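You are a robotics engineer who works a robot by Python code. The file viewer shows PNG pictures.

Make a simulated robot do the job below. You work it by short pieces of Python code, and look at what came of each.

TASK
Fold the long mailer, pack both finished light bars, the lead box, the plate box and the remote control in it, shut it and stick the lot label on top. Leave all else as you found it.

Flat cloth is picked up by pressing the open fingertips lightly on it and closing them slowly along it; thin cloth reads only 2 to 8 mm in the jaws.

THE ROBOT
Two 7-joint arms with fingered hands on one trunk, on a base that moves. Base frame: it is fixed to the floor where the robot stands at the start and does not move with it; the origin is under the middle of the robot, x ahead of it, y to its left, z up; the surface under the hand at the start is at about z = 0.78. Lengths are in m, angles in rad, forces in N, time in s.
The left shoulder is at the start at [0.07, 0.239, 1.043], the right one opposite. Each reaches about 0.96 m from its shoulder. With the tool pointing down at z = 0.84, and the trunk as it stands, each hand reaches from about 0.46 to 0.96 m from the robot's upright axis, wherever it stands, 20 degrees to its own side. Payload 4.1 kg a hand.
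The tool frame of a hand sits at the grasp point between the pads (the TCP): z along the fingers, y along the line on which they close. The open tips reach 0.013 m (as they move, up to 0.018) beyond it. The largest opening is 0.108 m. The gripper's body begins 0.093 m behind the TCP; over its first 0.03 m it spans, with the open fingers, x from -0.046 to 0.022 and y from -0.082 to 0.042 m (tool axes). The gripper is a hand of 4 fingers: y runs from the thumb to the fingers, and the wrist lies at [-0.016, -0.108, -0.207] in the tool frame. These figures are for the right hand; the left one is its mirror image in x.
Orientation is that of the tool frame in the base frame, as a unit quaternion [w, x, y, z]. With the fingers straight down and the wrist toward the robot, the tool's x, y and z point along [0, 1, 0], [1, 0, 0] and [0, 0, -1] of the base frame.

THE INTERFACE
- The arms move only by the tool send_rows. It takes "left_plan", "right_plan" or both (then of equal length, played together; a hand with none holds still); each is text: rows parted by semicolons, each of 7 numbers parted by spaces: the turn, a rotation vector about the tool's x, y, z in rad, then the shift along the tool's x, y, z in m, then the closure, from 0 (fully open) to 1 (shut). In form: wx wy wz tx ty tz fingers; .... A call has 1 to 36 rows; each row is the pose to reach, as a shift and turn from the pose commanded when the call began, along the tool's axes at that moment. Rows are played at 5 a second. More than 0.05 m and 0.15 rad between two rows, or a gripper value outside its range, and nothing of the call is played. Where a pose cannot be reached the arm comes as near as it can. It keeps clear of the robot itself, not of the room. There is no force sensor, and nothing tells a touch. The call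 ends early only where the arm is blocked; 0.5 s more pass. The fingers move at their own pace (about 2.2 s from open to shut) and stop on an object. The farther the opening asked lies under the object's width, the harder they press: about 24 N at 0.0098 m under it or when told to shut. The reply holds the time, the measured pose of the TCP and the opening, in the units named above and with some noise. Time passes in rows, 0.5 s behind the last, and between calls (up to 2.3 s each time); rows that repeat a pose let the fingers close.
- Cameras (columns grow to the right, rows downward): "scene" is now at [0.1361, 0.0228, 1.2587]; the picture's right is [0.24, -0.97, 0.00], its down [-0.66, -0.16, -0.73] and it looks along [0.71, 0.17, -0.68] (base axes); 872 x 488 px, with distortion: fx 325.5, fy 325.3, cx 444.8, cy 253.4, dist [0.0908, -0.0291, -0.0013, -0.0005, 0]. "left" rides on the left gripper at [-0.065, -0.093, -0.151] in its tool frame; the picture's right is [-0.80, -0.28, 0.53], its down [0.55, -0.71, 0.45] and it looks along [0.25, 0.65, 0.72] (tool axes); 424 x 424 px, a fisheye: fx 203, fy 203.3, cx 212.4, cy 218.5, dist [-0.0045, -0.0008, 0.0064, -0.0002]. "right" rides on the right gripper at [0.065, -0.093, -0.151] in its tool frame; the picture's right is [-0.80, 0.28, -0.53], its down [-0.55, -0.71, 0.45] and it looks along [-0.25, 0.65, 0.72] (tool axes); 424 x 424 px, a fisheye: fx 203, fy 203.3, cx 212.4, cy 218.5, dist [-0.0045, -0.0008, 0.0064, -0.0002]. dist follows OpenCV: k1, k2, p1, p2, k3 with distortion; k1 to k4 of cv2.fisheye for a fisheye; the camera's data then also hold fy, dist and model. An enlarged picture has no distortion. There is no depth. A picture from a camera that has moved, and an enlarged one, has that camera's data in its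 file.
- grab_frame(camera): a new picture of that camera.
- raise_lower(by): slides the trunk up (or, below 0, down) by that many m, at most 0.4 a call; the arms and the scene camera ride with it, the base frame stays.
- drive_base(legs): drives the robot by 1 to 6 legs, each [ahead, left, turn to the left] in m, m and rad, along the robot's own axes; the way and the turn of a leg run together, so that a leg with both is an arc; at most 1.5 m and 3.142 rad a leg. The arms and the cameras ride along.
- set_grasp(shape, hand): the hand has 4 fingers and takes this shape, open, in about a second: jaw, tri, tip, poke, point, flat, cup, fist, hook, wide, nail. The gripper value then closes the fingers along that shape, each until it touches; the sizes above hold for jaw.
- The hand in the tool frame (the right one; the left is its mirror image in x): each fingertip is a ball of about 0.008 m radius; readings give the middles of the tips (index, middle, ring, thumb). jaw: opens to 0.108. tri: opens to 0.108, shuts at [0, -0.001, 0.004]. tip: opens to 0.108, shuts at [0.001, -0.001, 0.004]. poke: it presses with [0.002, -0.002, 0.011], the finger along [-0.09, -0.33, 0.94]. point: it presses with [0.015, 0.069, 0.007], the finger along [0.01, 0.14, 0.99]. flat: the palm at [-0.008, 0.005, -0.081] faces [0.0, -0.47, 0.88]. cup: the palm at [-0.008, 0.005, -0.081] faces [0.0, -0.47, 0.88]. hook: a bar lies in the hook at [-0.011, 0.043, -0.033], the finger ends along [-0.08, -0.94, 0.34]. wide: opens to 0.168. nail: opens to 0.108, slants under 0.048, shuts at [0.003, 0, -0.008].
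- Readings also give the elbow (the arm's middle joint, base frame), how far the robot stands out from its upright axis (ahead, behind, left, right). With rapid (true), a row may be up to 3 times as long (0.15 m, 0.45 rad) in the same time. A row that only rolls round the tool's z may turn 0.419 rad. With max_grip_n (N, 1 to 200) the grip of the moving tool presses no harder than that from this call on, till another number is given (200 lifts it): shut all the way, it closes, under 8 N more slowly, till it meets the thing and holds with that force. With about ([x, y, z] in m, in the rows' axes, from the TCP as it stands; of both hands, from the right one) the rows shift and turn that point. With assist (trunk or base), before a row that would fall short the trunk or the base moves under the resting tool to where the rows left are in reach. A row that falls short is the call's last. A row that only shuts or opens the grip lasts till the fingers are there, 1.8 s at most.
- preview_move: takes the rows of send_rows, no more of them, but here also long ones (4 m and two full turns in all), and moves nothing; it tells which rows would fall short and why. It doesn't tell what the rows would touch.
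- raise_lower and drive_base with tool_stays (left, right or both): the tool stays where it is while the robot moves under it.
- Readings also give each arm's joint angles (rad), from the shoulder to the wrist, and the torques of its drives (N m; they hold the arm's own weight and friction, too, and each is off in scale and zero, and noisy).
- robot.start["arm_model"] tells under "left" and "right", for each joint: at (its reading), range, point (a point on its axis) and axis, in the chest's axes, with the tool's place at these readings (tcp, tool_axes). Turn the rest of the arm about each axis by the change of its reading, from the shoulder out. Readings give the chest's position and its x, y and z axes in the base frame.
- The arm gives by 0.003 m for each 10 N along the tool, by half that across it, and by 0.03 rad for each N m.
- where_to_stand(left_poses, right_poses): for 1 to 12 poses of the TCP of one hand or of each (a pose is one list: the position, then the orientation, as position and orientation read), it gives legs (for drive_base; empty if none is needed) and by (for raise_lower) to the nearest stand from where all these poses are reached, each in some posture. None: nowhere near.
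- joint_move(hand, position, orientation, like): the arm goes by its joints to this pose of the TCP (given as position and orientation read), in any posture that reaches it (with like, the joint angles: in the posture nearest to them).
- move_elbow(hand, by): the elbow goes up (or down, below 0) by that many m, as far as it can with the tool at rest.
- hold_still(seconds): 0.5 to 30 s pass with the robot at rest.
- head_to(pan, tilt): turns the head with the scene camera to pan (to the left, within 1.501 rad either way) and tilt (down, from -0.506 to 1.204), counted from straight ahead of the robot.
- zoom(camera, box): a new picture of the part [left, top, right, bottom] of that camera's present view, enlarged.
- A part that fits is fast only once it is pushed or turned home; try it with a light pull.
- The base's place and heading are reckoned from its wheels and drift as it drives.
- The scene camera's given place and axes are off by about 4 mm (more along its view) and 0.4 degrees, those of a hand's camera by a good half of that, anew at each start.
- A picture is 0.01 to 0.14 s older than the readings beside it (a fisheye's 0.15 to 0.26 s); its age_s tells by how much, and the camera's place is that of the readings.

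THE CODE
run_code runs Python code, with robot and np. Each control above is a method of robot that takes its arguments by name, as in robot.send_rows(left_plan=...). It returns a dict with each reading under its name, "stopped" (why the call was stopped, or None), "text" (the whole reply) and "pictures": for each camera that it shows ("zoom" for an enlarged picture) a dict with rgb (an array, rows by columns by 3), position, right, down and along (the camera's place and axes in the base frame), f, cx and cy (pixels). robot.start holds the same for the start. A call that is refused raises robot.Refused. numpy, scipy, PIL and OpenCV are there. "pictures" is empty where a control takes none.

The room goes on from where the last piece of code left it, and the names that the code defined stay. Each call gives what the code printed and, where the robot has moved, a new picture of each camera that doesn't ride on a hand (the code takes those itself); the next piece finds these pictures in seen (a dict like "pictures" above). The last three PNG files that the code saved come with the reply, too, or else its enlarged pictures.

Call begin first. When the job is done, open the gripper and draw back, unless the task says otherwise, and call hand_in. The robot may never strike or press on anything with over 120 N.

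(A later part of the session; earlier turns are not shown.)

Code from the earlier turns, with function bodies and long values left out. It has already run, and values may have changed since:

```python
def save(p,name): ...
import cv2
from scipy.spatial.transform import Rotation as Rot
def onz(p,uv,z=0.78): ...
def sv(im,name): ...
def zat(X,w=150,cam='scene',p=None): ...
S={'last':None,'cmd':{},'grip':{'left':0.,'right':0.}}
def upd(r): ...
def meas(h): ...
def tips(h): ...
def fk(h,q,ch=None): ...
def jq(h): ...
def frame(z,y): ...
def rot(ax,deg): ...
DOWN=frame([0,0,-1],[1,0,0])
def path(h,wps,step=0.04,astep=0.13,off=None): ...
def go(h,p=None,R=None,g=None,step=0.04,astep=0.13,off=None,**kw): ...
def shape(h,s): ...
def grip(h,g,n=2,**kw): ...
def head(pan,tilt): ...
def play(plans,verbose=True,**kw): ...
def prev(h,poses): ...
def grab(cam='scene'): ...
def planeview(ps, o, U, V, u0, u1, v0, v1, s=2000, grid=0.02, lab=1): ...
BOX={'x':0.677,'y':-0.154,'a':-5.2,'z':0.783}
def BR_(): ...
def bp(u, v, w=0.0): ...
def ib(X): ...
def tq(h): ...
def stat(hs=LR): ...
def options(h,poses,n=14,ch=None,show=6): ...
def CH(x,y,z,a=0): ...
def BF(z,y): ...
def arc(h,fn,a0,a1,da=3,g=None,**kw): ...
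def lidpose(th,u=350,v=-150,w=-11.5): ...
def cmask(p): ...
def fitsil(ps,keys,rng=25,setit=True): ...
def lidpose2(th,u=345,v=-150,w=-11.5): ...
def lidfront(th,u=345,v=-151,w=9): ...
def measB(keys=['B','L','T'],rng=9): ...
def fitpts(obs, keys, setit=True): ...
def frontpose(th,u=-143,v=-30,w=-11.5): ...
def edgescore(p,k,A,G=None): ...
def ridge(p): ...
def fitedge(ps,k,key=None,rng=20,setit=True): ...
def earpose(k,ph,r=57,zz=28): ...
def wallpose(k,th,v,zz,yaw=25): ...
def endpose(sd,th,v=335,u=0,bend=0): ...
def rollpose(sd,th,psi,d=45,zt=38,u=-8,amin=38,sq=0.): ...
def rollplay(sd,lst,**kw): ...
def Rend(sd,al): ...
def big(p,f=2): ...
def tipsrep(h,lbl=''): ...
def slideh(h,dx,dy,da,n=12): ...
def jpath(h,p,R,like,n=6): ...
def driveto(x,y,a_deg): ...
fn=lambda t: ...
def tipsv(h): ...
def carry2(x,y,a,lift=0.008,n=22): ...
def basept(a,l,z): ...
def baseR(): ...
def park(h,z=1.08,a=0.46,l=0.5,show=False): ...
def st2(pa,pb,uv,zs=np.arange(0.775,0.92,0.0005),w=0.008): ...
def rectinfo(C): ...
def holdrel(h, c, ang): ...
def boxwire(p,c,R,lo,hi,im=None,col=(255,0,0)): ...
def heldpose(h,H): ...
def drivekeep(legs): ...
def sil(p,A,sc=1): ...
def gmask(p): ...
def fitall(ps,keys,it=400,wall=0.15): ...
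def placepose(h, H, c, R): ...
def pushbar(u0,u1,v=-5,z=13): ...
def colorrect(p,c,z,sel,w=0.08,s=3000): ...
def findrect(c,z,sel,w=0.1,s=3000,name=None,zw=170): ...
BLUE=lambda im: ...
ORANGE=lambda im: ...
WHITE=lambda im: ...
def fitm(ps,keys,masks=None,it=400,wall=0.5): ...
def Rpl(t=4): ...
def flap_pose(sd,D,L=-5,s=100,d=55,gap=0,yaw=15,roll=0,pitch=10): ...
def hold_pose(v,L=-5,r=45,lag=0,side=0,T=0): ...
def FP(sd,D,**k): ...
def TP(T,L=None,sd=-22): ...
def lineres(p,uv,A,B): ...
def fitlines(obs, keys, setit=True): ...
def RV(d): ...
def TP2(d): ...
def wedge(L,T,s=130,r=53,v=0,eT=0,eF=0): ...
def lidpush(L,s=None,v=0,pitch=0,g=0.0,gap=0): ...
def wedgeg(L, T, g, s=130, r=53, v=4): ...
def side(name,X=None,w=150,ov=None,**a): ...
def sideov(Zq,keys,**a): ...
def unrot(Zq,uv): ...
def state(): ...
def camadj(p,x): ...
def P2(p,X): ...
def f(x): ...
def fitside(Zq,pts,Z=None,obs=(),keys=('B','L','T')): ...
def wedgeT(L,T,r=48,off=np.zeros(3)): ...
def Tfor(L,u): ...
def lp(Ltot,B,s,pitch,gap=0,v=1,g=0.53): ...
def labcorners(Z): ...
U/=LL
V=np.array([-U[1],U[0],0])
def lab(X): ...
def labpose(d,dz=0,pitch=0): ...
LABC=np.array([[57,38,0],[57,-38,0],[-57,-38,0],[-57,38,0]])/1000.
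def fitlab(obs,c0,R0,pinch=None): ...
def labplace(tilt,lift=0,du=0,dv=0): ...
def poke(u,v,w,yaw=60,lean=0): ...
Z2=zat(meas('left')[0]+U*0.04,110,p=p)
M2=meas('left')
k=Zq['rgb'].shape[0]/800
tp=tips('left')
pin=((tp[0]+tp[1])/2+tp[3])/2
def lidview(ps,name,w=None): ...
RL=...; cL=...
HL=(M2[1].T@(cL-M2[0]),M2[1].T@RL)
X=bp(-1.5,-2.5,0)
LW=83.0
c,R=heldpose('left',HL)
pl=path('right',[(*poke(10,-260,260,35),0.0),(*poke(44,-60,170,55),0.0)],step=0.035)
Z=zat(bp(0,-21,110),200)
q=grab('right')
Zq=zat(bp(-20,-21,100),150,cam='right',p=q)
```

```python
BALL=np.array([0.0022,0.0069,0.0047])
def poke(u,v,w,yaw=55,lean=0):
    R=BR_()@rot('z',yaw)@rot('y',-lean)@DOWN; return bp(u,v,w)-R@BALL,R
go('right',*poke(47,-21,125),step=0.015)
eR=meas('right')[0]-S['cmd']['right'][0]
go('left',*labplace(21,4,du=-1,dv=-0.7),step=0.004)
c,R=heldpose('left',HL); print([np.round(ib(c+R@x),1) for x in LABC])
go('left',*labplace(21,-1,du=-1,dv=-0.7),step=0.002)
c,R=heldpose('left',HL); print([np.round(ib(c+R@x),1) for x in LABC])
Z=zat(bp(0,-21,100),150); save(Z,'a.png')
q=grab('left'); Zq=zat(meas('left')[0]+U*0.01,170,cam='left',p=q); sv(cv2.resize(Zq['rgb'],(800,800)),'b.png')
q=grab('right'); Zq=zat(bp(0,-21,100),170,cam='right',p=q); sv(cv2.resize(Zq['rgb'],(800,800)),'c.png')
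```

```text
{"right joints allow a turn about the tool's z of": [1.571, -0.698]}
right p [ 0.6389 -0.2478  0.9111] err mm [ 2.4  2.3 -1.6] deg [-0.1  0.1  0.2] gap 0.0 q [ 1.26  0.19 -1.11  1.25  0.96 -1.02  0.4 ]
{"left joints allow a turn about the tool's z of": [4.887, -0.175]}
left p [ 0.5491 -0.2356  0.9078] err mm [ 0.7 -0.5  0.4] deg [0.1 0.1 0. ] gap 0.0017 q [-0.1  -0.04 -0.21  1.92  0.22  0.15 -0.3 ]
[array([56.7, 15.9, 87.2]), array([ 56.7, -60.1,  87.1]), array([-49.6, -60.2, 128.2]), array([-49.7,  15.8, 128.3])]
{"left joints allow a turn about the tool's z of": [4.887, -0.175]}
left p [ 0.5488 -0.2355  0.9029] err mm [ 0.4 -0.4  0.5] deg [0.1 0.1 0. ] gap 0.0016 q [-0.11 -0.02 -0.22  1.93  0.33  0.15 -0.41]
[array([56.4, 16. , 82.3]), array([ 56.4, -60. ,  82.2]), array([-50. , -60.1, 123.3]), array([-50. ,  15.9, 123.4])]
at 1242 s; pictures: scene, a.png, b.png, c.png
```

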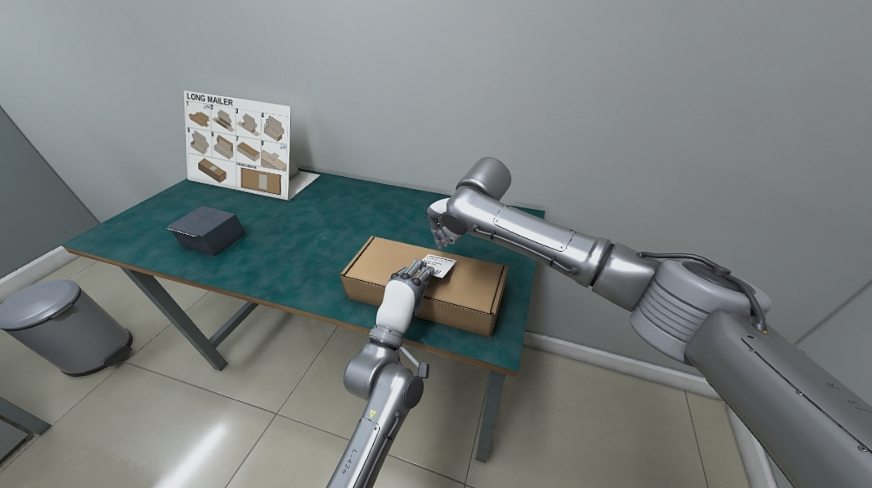

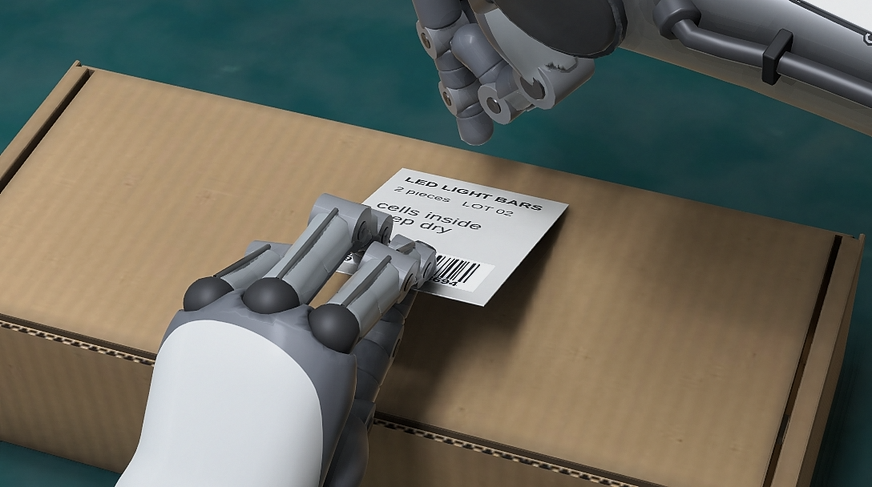

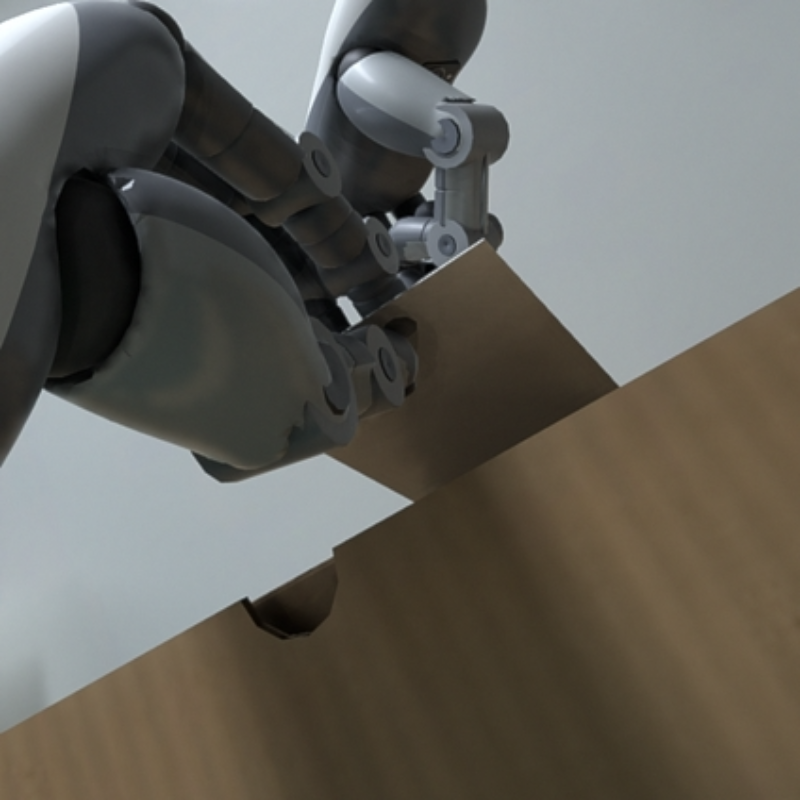

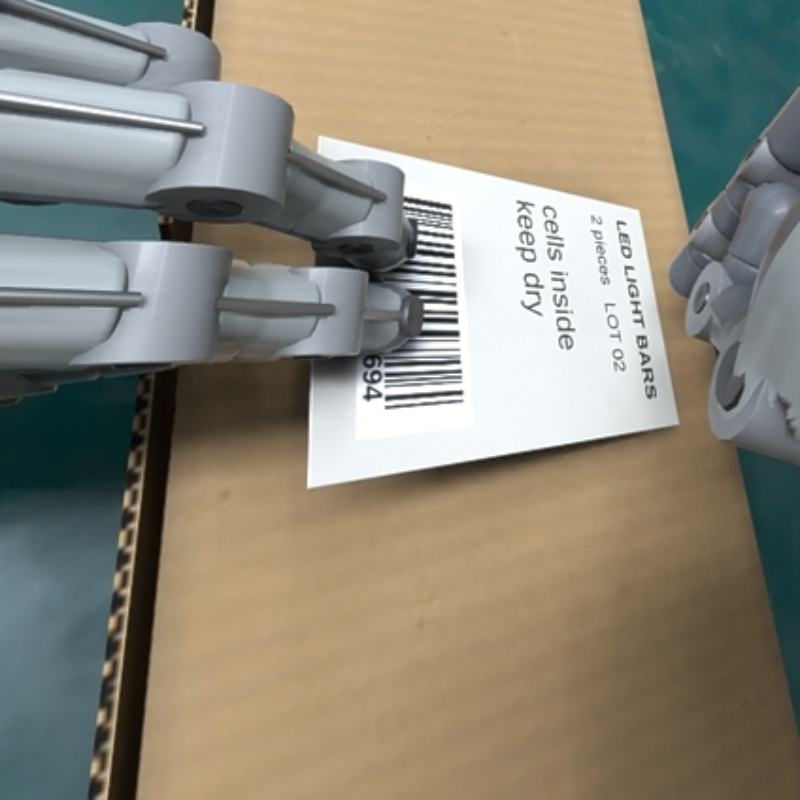

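```python
for uv in [(403,168),(569,205)]: print(np.round(ib(onz(Z,uv,0.783+0.083)[0]),1))
go('right',*poke(45,-23,103),step=0.007)
e=ib(tips('right')[0])-np.array([45,-23,103]); print(e,tq('right'))
for w_ in (98,95.5,93.5):
    go('right',*poke(46-e[0]-(45-45),-22-e[1],w_),step=0.003,verbose=False); print(w_,np.round(ib(tips('right')[0]),1),tq('right'))
Z=zat(bp(0,-21,100),150); save(Z,'a.png')
q=grab('right'); Zq=zat(bp(0,-21,100),170,cam='right',p=q); sv(cv2.resize(Zq['rgb'],(800,800)),'c.png')
```

```text
[55.2 13.3 83. ]
[ 55.4 -62.1  83. ]
{"right joints allow a turn about the tool's z of": [1.571, -0.698]}
right p [ 0.6364 -0.2504  0.8889] err mm [ 2.1  1.5 -1.8] deg [0.1 0.1 0.1] gap 0.0 q [ 1.23  0.19 -1.13  1.24  0.93 -0.99  0.4 ]
[-1.5405 -4.6489 -0.2968] [24.48  1.83  8.91  4.16 -1.01  1.13  0.  ]
98 [ 45.9 -23.2  99.4] [24.33  2.59  8.86  4.41 -1.13  1.07 -0.02]
95.5 [ 45.4 -23.1  98.1] [24.85  2.51  8.78  3.73 -0.94  0.97  0.01]
93.5 [ 46.5 -23.3  94.8] [22.52  1.11  7.85  4.28 -0.75  0.68  0.08]
at 1246 s; pictures: scene, a.png, c.png
```

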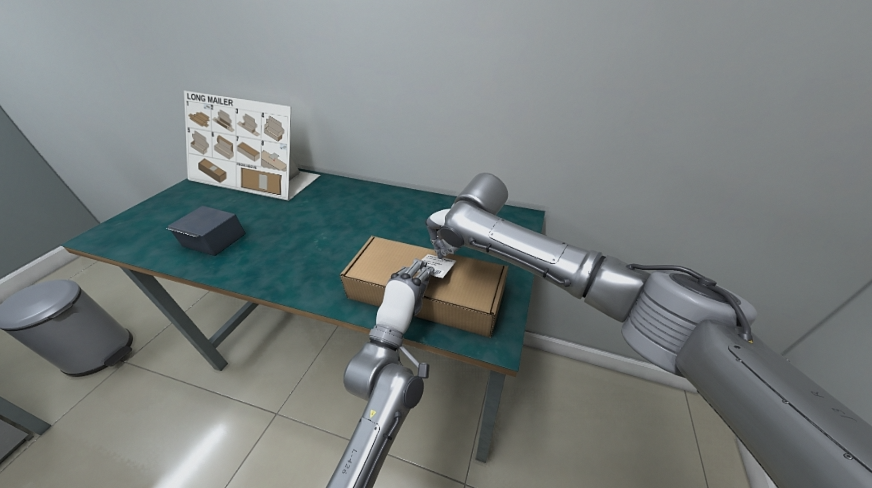

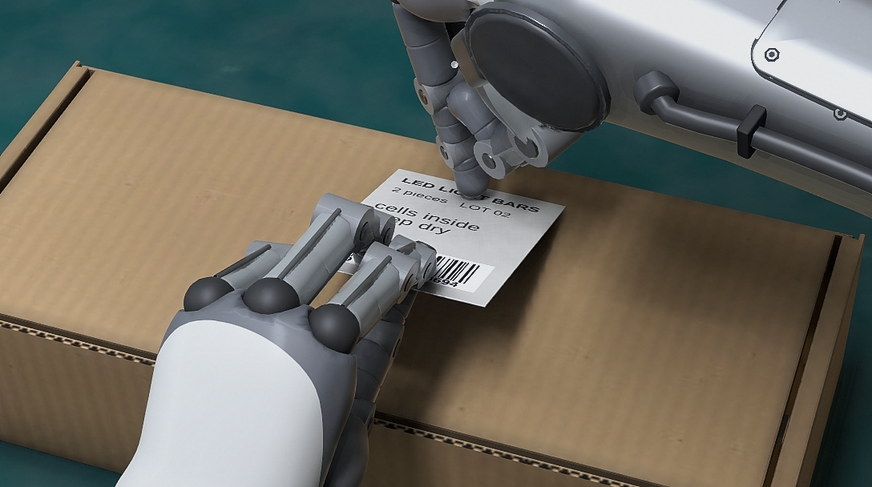

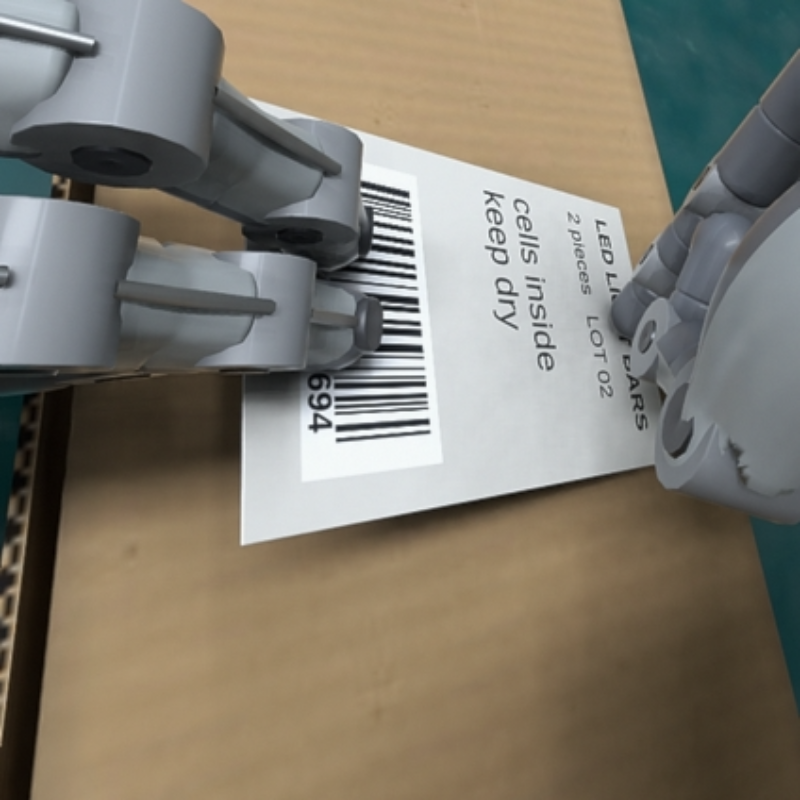

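```python
PRc,RRc=[x.copy() for x in S['cmd']['right']]
go('right',PRc+[0,0,-0.0015],verbose=False)
grip('left',0.92,n=3,max_grip_n=200)
Z=zat(bp(0,-21,100),150); save(Z,'a.png')
PL,RLc=[x.copy() for x in S['cmd']['left']]; Ub=BR_()[:,0]
plL=[(PL-Ub*d/1000+[0,0,z/1000],RLc,0.92) for d,z in [(3,0),(6,0),(9,0),(12,0),(16,0),(20,0),(25,0),(31,0),(38,1),(46,2),(56,4)]]
plR=[(PRc+[0,0,-z/1000],RRc,0.0) for z in [1.5,1.8,2.2,2.8,3.5,4.2,4.8,5,5,5,5]]
play({'left':plL,'right':plR})
print(np.round(ib(tips('right')[0]),1),tq('right'))
Z=zat(bp(0,-21,90),150); save(Z,'b.png')
q=grab('right'); Zq=zat(bp(0,-21,90),170,cam='right',p=q); sv(cv2.resize(Zq['rgb'],(800,800)),'c.png')
```

```text
{"left joints allow a turn about the tool's z of": [4.887, -0.175]}
left p [ 0.5486 -0.2357  0.9032] err mm [ 0.2 -0.6  0.8] deg [0.2 0.1 0.1] gap 0.0085 q [-0.11 -0.02 -0.22  1.93  0.33  0.15 -0.4 ]
{"left joints allow a turn about the tool's z of": [4.538, -0.175], "right joints allow a turn about the tool's z of": [1.571, -0.698]}
left p [ 0.4931 -0.233   0.9086] err mm [ 0.5 -2.5  2.2] deg [0.1 0.1 0. ] gap 0.0086 q [-0.25 -0.   -0.27  2.06  0.3   0.16 -0.39]
right p [ 0.6401 -0.2459  0.877 ] err mm [2.8 0.6 0.8] deg [ 0.3 -0.1  0.1] gap 0.0 q [ 1.22  0.16 -1.13  1.19  0.93 -0.96  0.38]
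[ 44.7 -23.4  91.4] [23.12  1.55  7.31  4.08 -0.57  0.32 -0.06]
at 1252 s; pictures: scene, a.png, b.png, c.png
```

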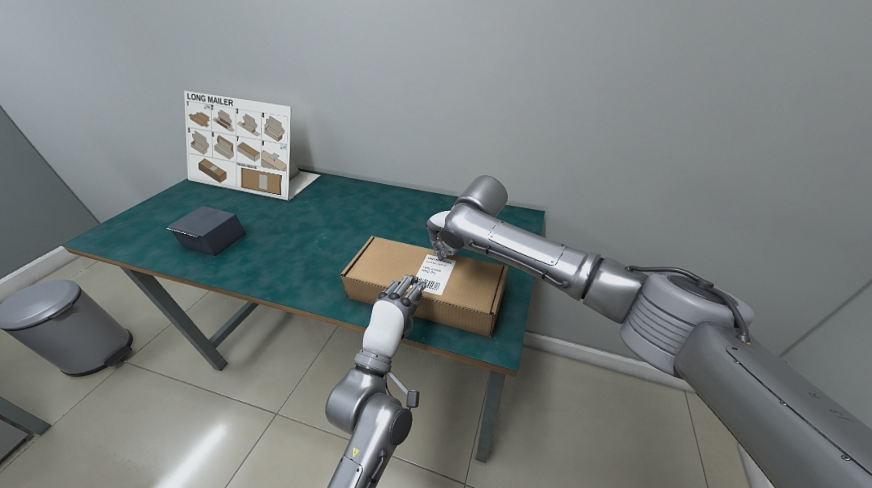

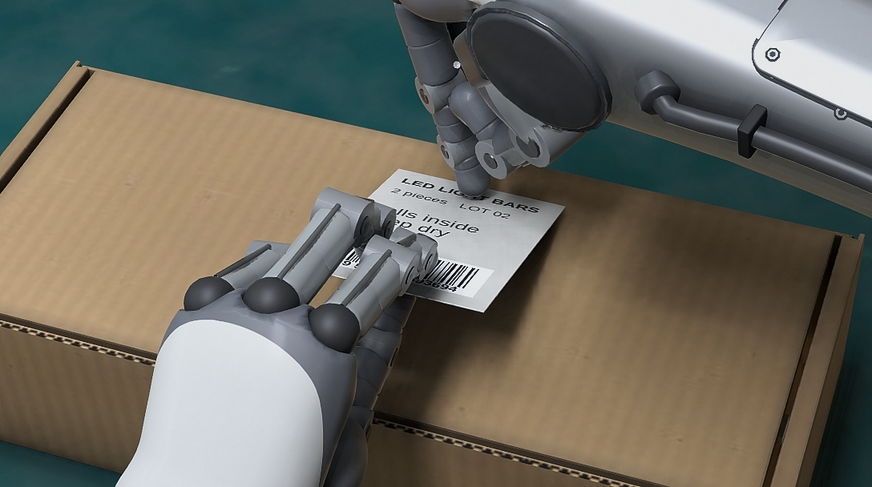

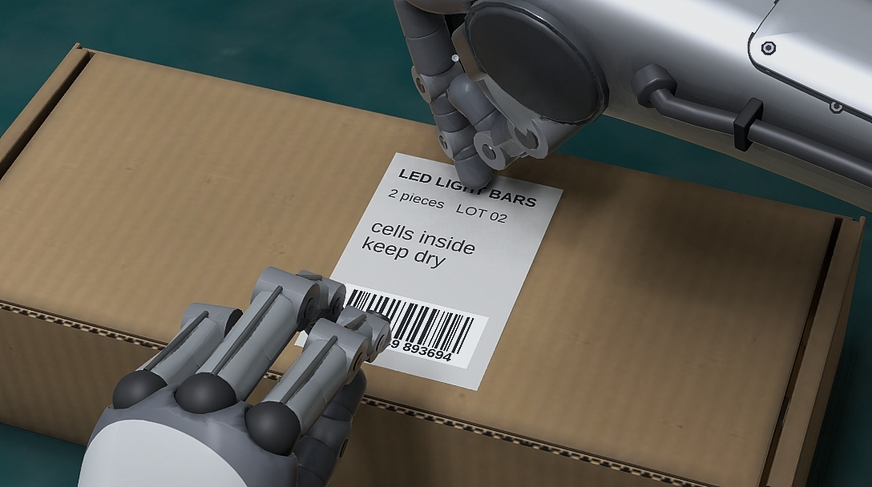

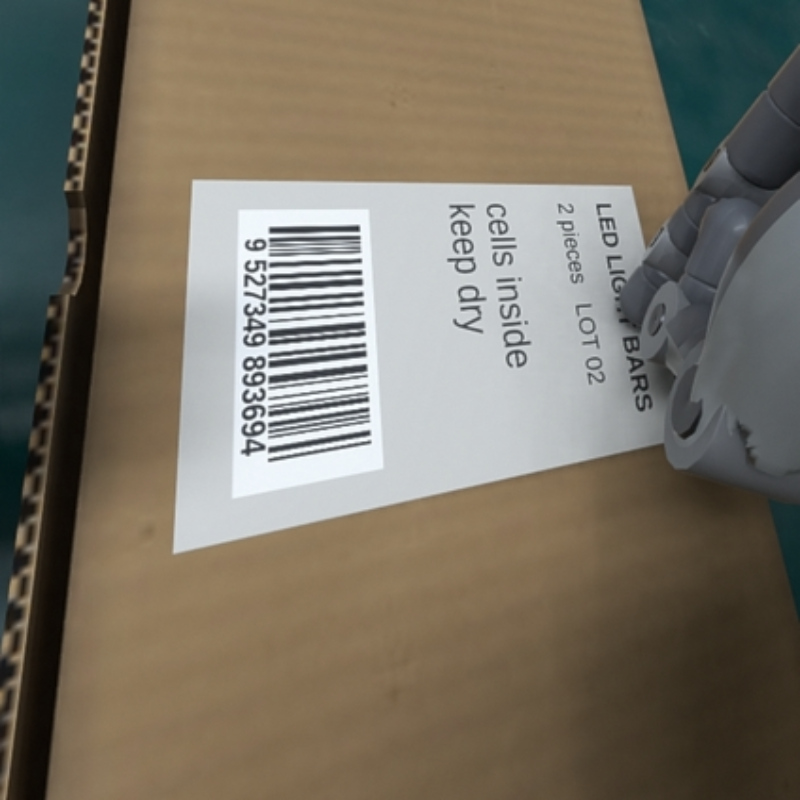

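```python
P,R=S['cmd']['left']
go('left',P+[-0.02,0.03,0.08],verbose=False)
go('left',basept(0.52,0.42,1.06),baseR()@frame([0.45,0,-0.9],[1,0,0]),0.0,step=0.03)
def press(u,v,depth=6,hold=1.0,yaw=55):
    go('right',*poke(u,v,105,yaw),step=0.015,verbose=False)
    e=ib(tips('right')[0])-np.array([u,v,105]); t0=tq('right'); u-=e[0]*.8; v-=e[1]*.8
    go('right',*poke(u,v,94-e[2],yaw),step=0.005,verbose=False)
    go('right',*poke(u,v,91-e[2]-depth,yaw),step=0.002,verbose=False)
    upd(robot.hold_still(seconds=hold)); print('at',np.round(ib(tips('right')[0]),1),'dtq',np.round(tq('right')-t0,1))
    go('right',*poke(u,v,105,yaw),step=0.005,verbose=False)
t0=tq('right')
go('right',PRc+[0,0,-0.010],step=0.002,verbose=False); upd(robot.hold_still(seconds=1)); print(np.round(ib(tips('right')[0]),1),tq('right')-t0)
go('right',PRc+[0,0,0.012],step=0.004,verbose=False)
press(0,-22,depth=7,hold=1.5)
go('right',*poke(20,-120,170),verbose=False)
Z=zat(bp(0,0,70),260); save(Z,'a.png'); lidview([Z],'b.png')
```

```text
{"left joints allow a turn about the tool's z of": [0.698, -0.175]}
left p [ 0.4408 -0.0041  1.0613] err mm [-1.1 -0.2  1.3] deg [-0.3 -0.1 -0.2] gap 0.0489 q [-0.3   1.4   0.14  2.49  0.43 -0.91  1.12]
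[ 40.7 -27.3  91.4] [-3.89  0.15 -1.66 -1.76  0.24 -0.47 -0.16]
at [ -0.9 -23.1  89.1] dtq [-3.7  0.  -2.6 -1.2  0.3 -0.7 -0.1]
at 1266 s; pictures: scene, a.png, b.png
```

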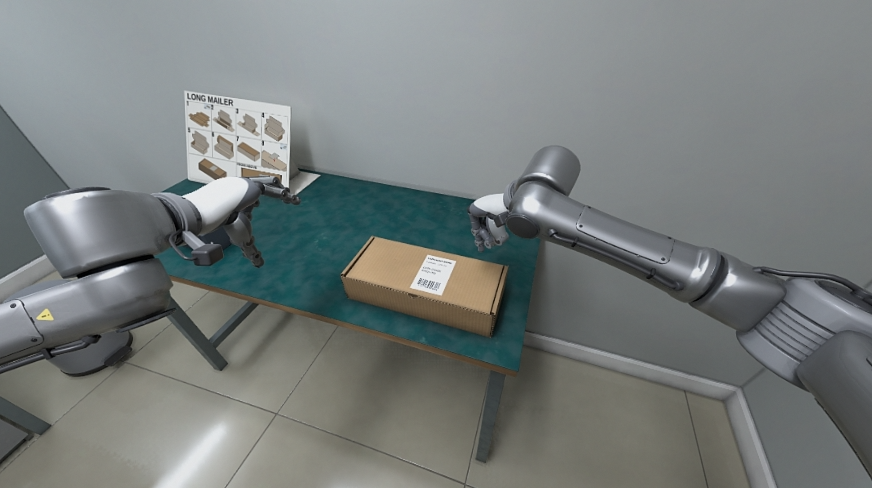

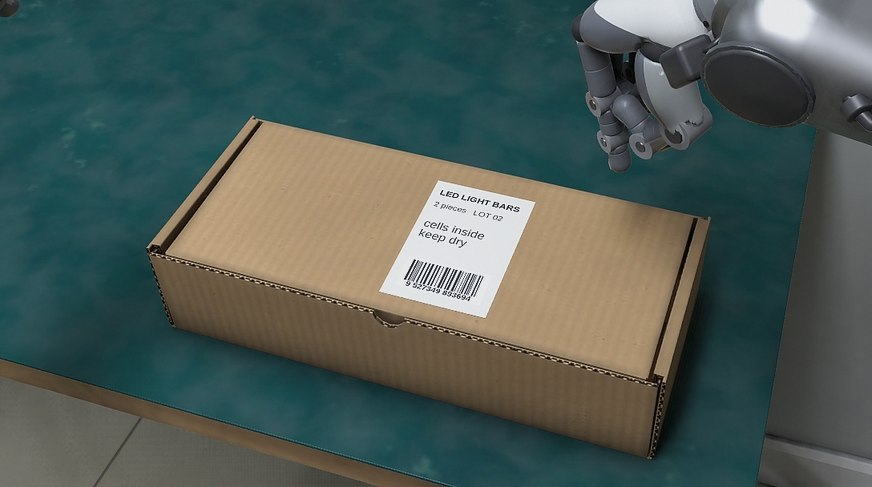

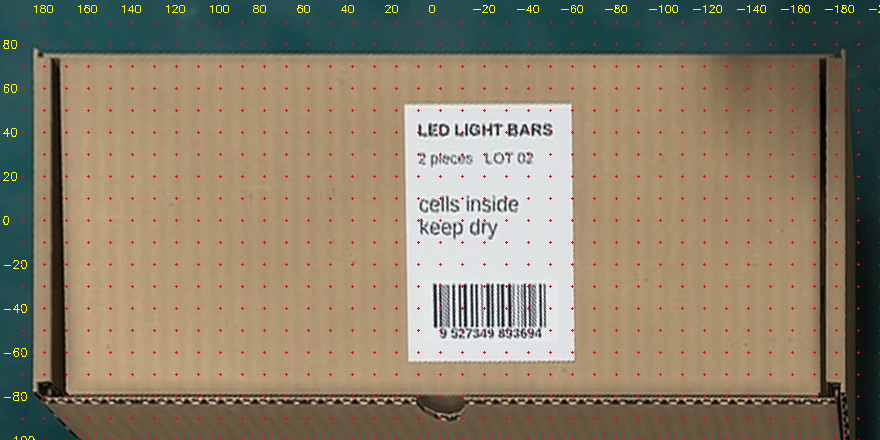

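```python
press(-3,-22,depth=13,hold=1.5)
for u,v,d in [(40,3,8),(40,-47,8),(-46,-47,12),(-46,3,12),(-46,-22,12)]: press(u,v,depth=d,hold=0.8)
go('right',*poke(20,-120,170),verbose=False)
Z=zat(bp(0,0,70),260); save(Z,'a.png'); im1=lidview([Z],'b.png')
Zl1=zat(bp(-3,-22,82),100)
```

```text
at [ -4.5 -24.2  88.7] dtq [-12.3  -1.9  -9.7  -3.7   2.5  -2.   -0.2]
at [40.   0.7 89.3] dtq [-8.1 -3.2 -5.3 -1.4  1.4 -1.2 -0.2]
at [ 39.2 -49.3  89.6] dtq [-7.3  0.  -4.6 -1.2  1.1 -1.5 -0.1]
at [-46.3 -45.2  89.1] dtq [-12.6  -0.8 -10.8  -3.    3.1  -2.3  -0.1]
at [-46.    2.8  87.1] dtq [-8.7 -0.8 -7.9 -3.1  2.  -1.5 -0.1]
at [-45.7 -21.2  88.7] dtq [-12.2  -0.3  -8.7  -3.5   2.6  -2.   -0.2]
at 1309 s; pictures: scene, a.png, b.png
```

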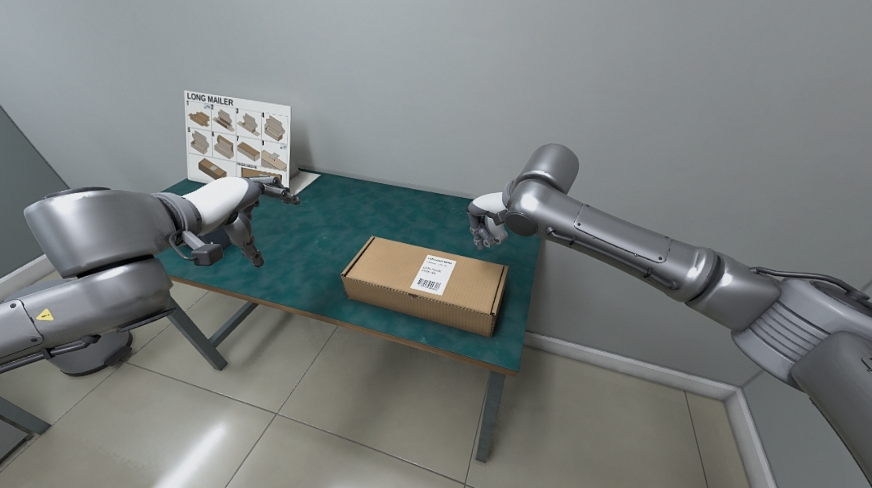

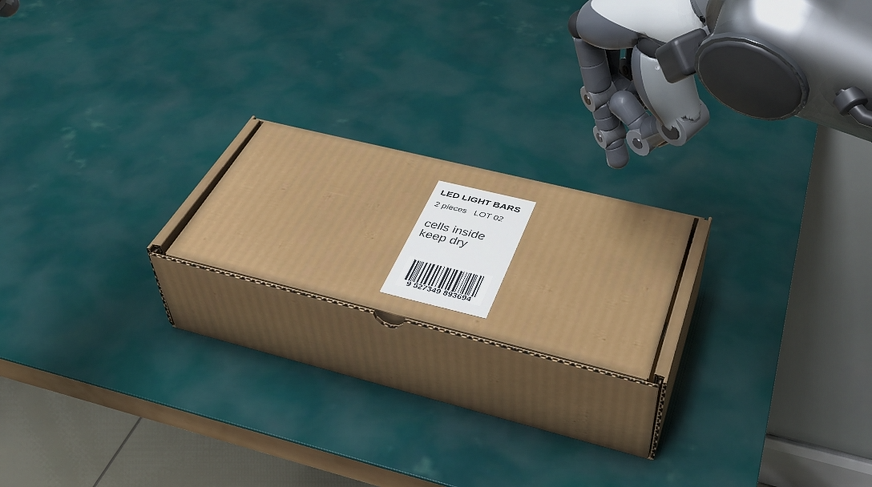

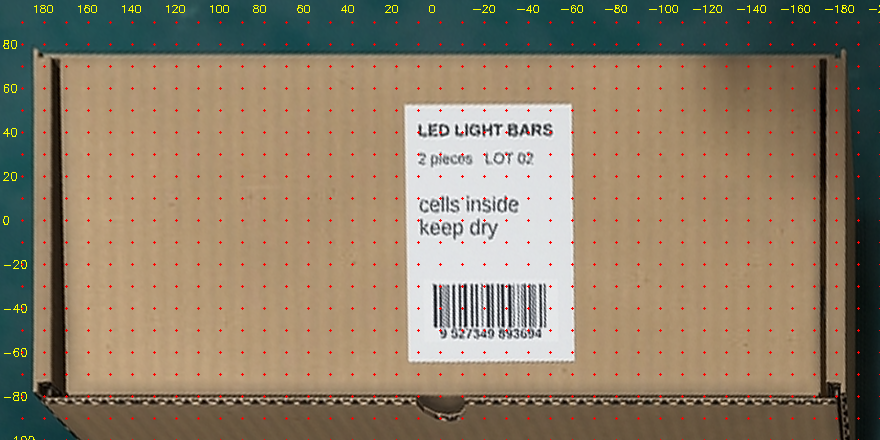

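```python
c1=labcorners(Zl1)
go('right',*poke(-44,-45,105),step=0.02,verbose=False)
e=ib(tips('right')[0])-np.array([-44,-45,105]); t0=tq('right')
go('right',*poke(-44-e[0],-45-e[1],85.5-e[2]),step=0.003,verbose=False); print(np.round(ib(tips('right')[0]),1),np.round(tq('right')-t0,1))
go('right',*poke(-44-e[0],-20-e[1],85.5-e[2]),step=0.003,verbose=False); print(np.round(ib(tips('right')[0]),1),np.round(tq('right')-t0,1))
go('right',*poke(-44-e[0],-20-e[1],110),step=0.005,verbose=False)
go('right',*poke(20,-120,170),verbose=False)
Zl2=zat(bp(-3,-22,82),100); c2=labcorners(Zl2)
for a,b in zip(c1,c2): print(np.round(ib(onz(Zl1,a,0.865)[0]),1),np.round(ib(onz(Zl2,b,0.865)[0]),1))
save(Zl2,'a.png')
```

```text
[-44.3 -45.1  87.9] [-2.1 -1.7 -1.7 -0.8  0.6 -0.3  0. ]
[-49.4 -26.   88.6] [-0.4 -2.2 -1.6 -0.5  0.3 -0.3  0. ]
[53.  16.2 82. ] [53.  16.2 82. ]
[ 53.2 -59.8  82. ] [ 53.3 -59.7  82. ]
[-63.5 -61.1  82. ] [-63.3 -61.1  82. ]
[-63.8  14.4  82. ] [-63.8  14.4  82. ]
at 1318 s; pictures: scene, a.png
```

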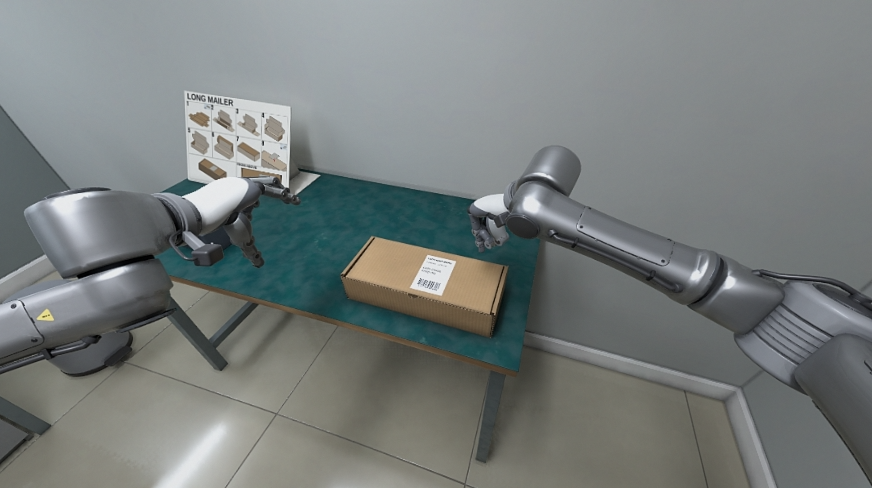

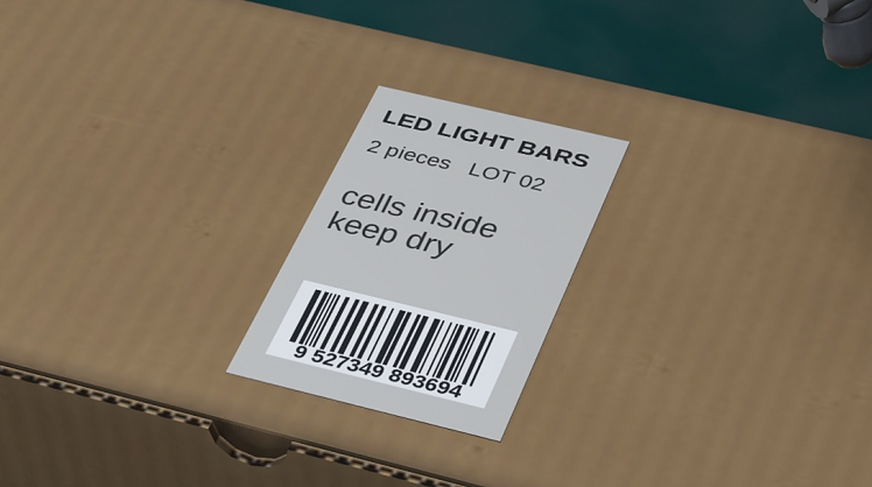

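```python
go('right',basept(0.50,-0.42,1.10),baseR()@DOWN,0.0,step=0.035)
shape('right','jaw'); shape('left','jaw')
go('left',basept(0.46,0.48,1.12),baseR()@DOWN,0.0)
driveto(-0.16,-0.12,0)
head(0.05,0.68)
pa=grab(); Za=zat(bp(0,0,60),240,p=pa)
upd(robot.hold_still(seconds=20))
p=grab(); Z=zat(bp(0,0,60),240,p=p); save(Z,'a.png')
print('change',np.abs(cv2.GaussianBlur(Za['rgb'],(5,5),0).astype(int)-cv2.GaussianBlur(Z['rgb'],(5,5),0)).mean())
Zp=zat([0.72,0.45,0.85],300,p=p); save(Zp,'b.png')
print(S['last']['left_finger_gap'],S['last']['right_finger_gap'],meas('left')[0],meas('right')[0])
```

```text
{"right joints allow a turn about the tool's z of": [1.92, -3.84]}
right p [ 0.4257 -0.8429  1.1005] err mm [1.2 1.1 0.5] deg [ 0.1  0.1 -0. ] gap 0.0 q [ 0.43  2.03 -0.45  2.4   1.32 -0.81  1.  ]
{"left joints allow a turn about the tool's z of": [3.665, -2.443]}
left p [0.3827 0.0569 1.1209] err mm [0.9 1.  0.9] deg [-0.1 -0.2  0.2] gap 0.1039 q [-0.53  1.61  0.8   2.34  1.42 -1.22  0.71]
[-0.1623, -0.1226, 0.001]
change 0.4323276755270049
0.1039 0.1047 [0.2958 0.3589 1.1213] [ 0.3392 -0.5415  1.1015]
at 1350 s; pictures: scene, a.png, b.png
```

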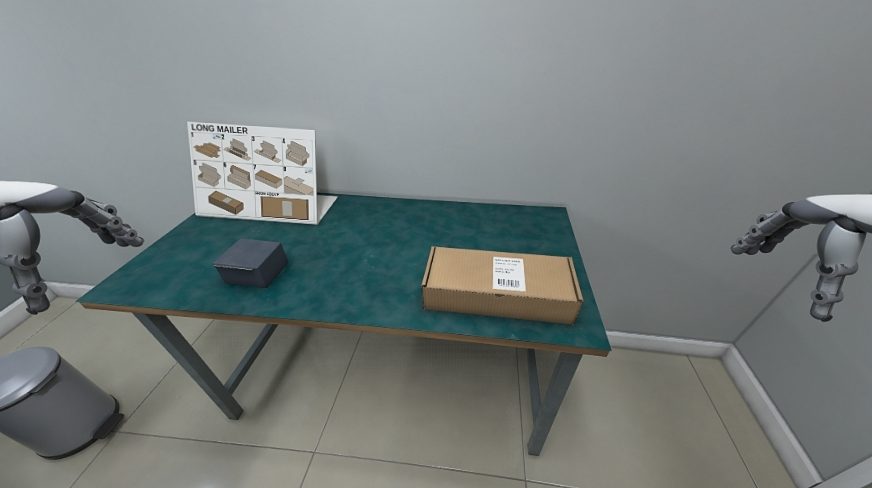

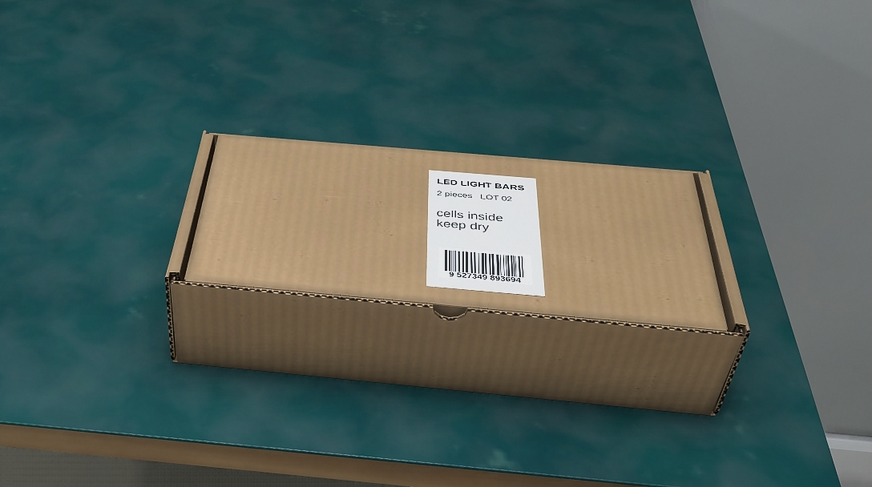

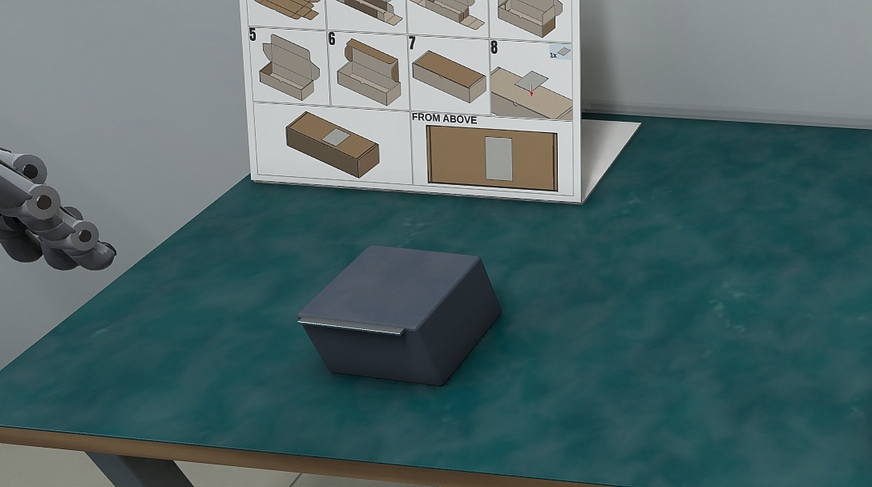

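Request:
hand_in()

```text
Handed in.
```

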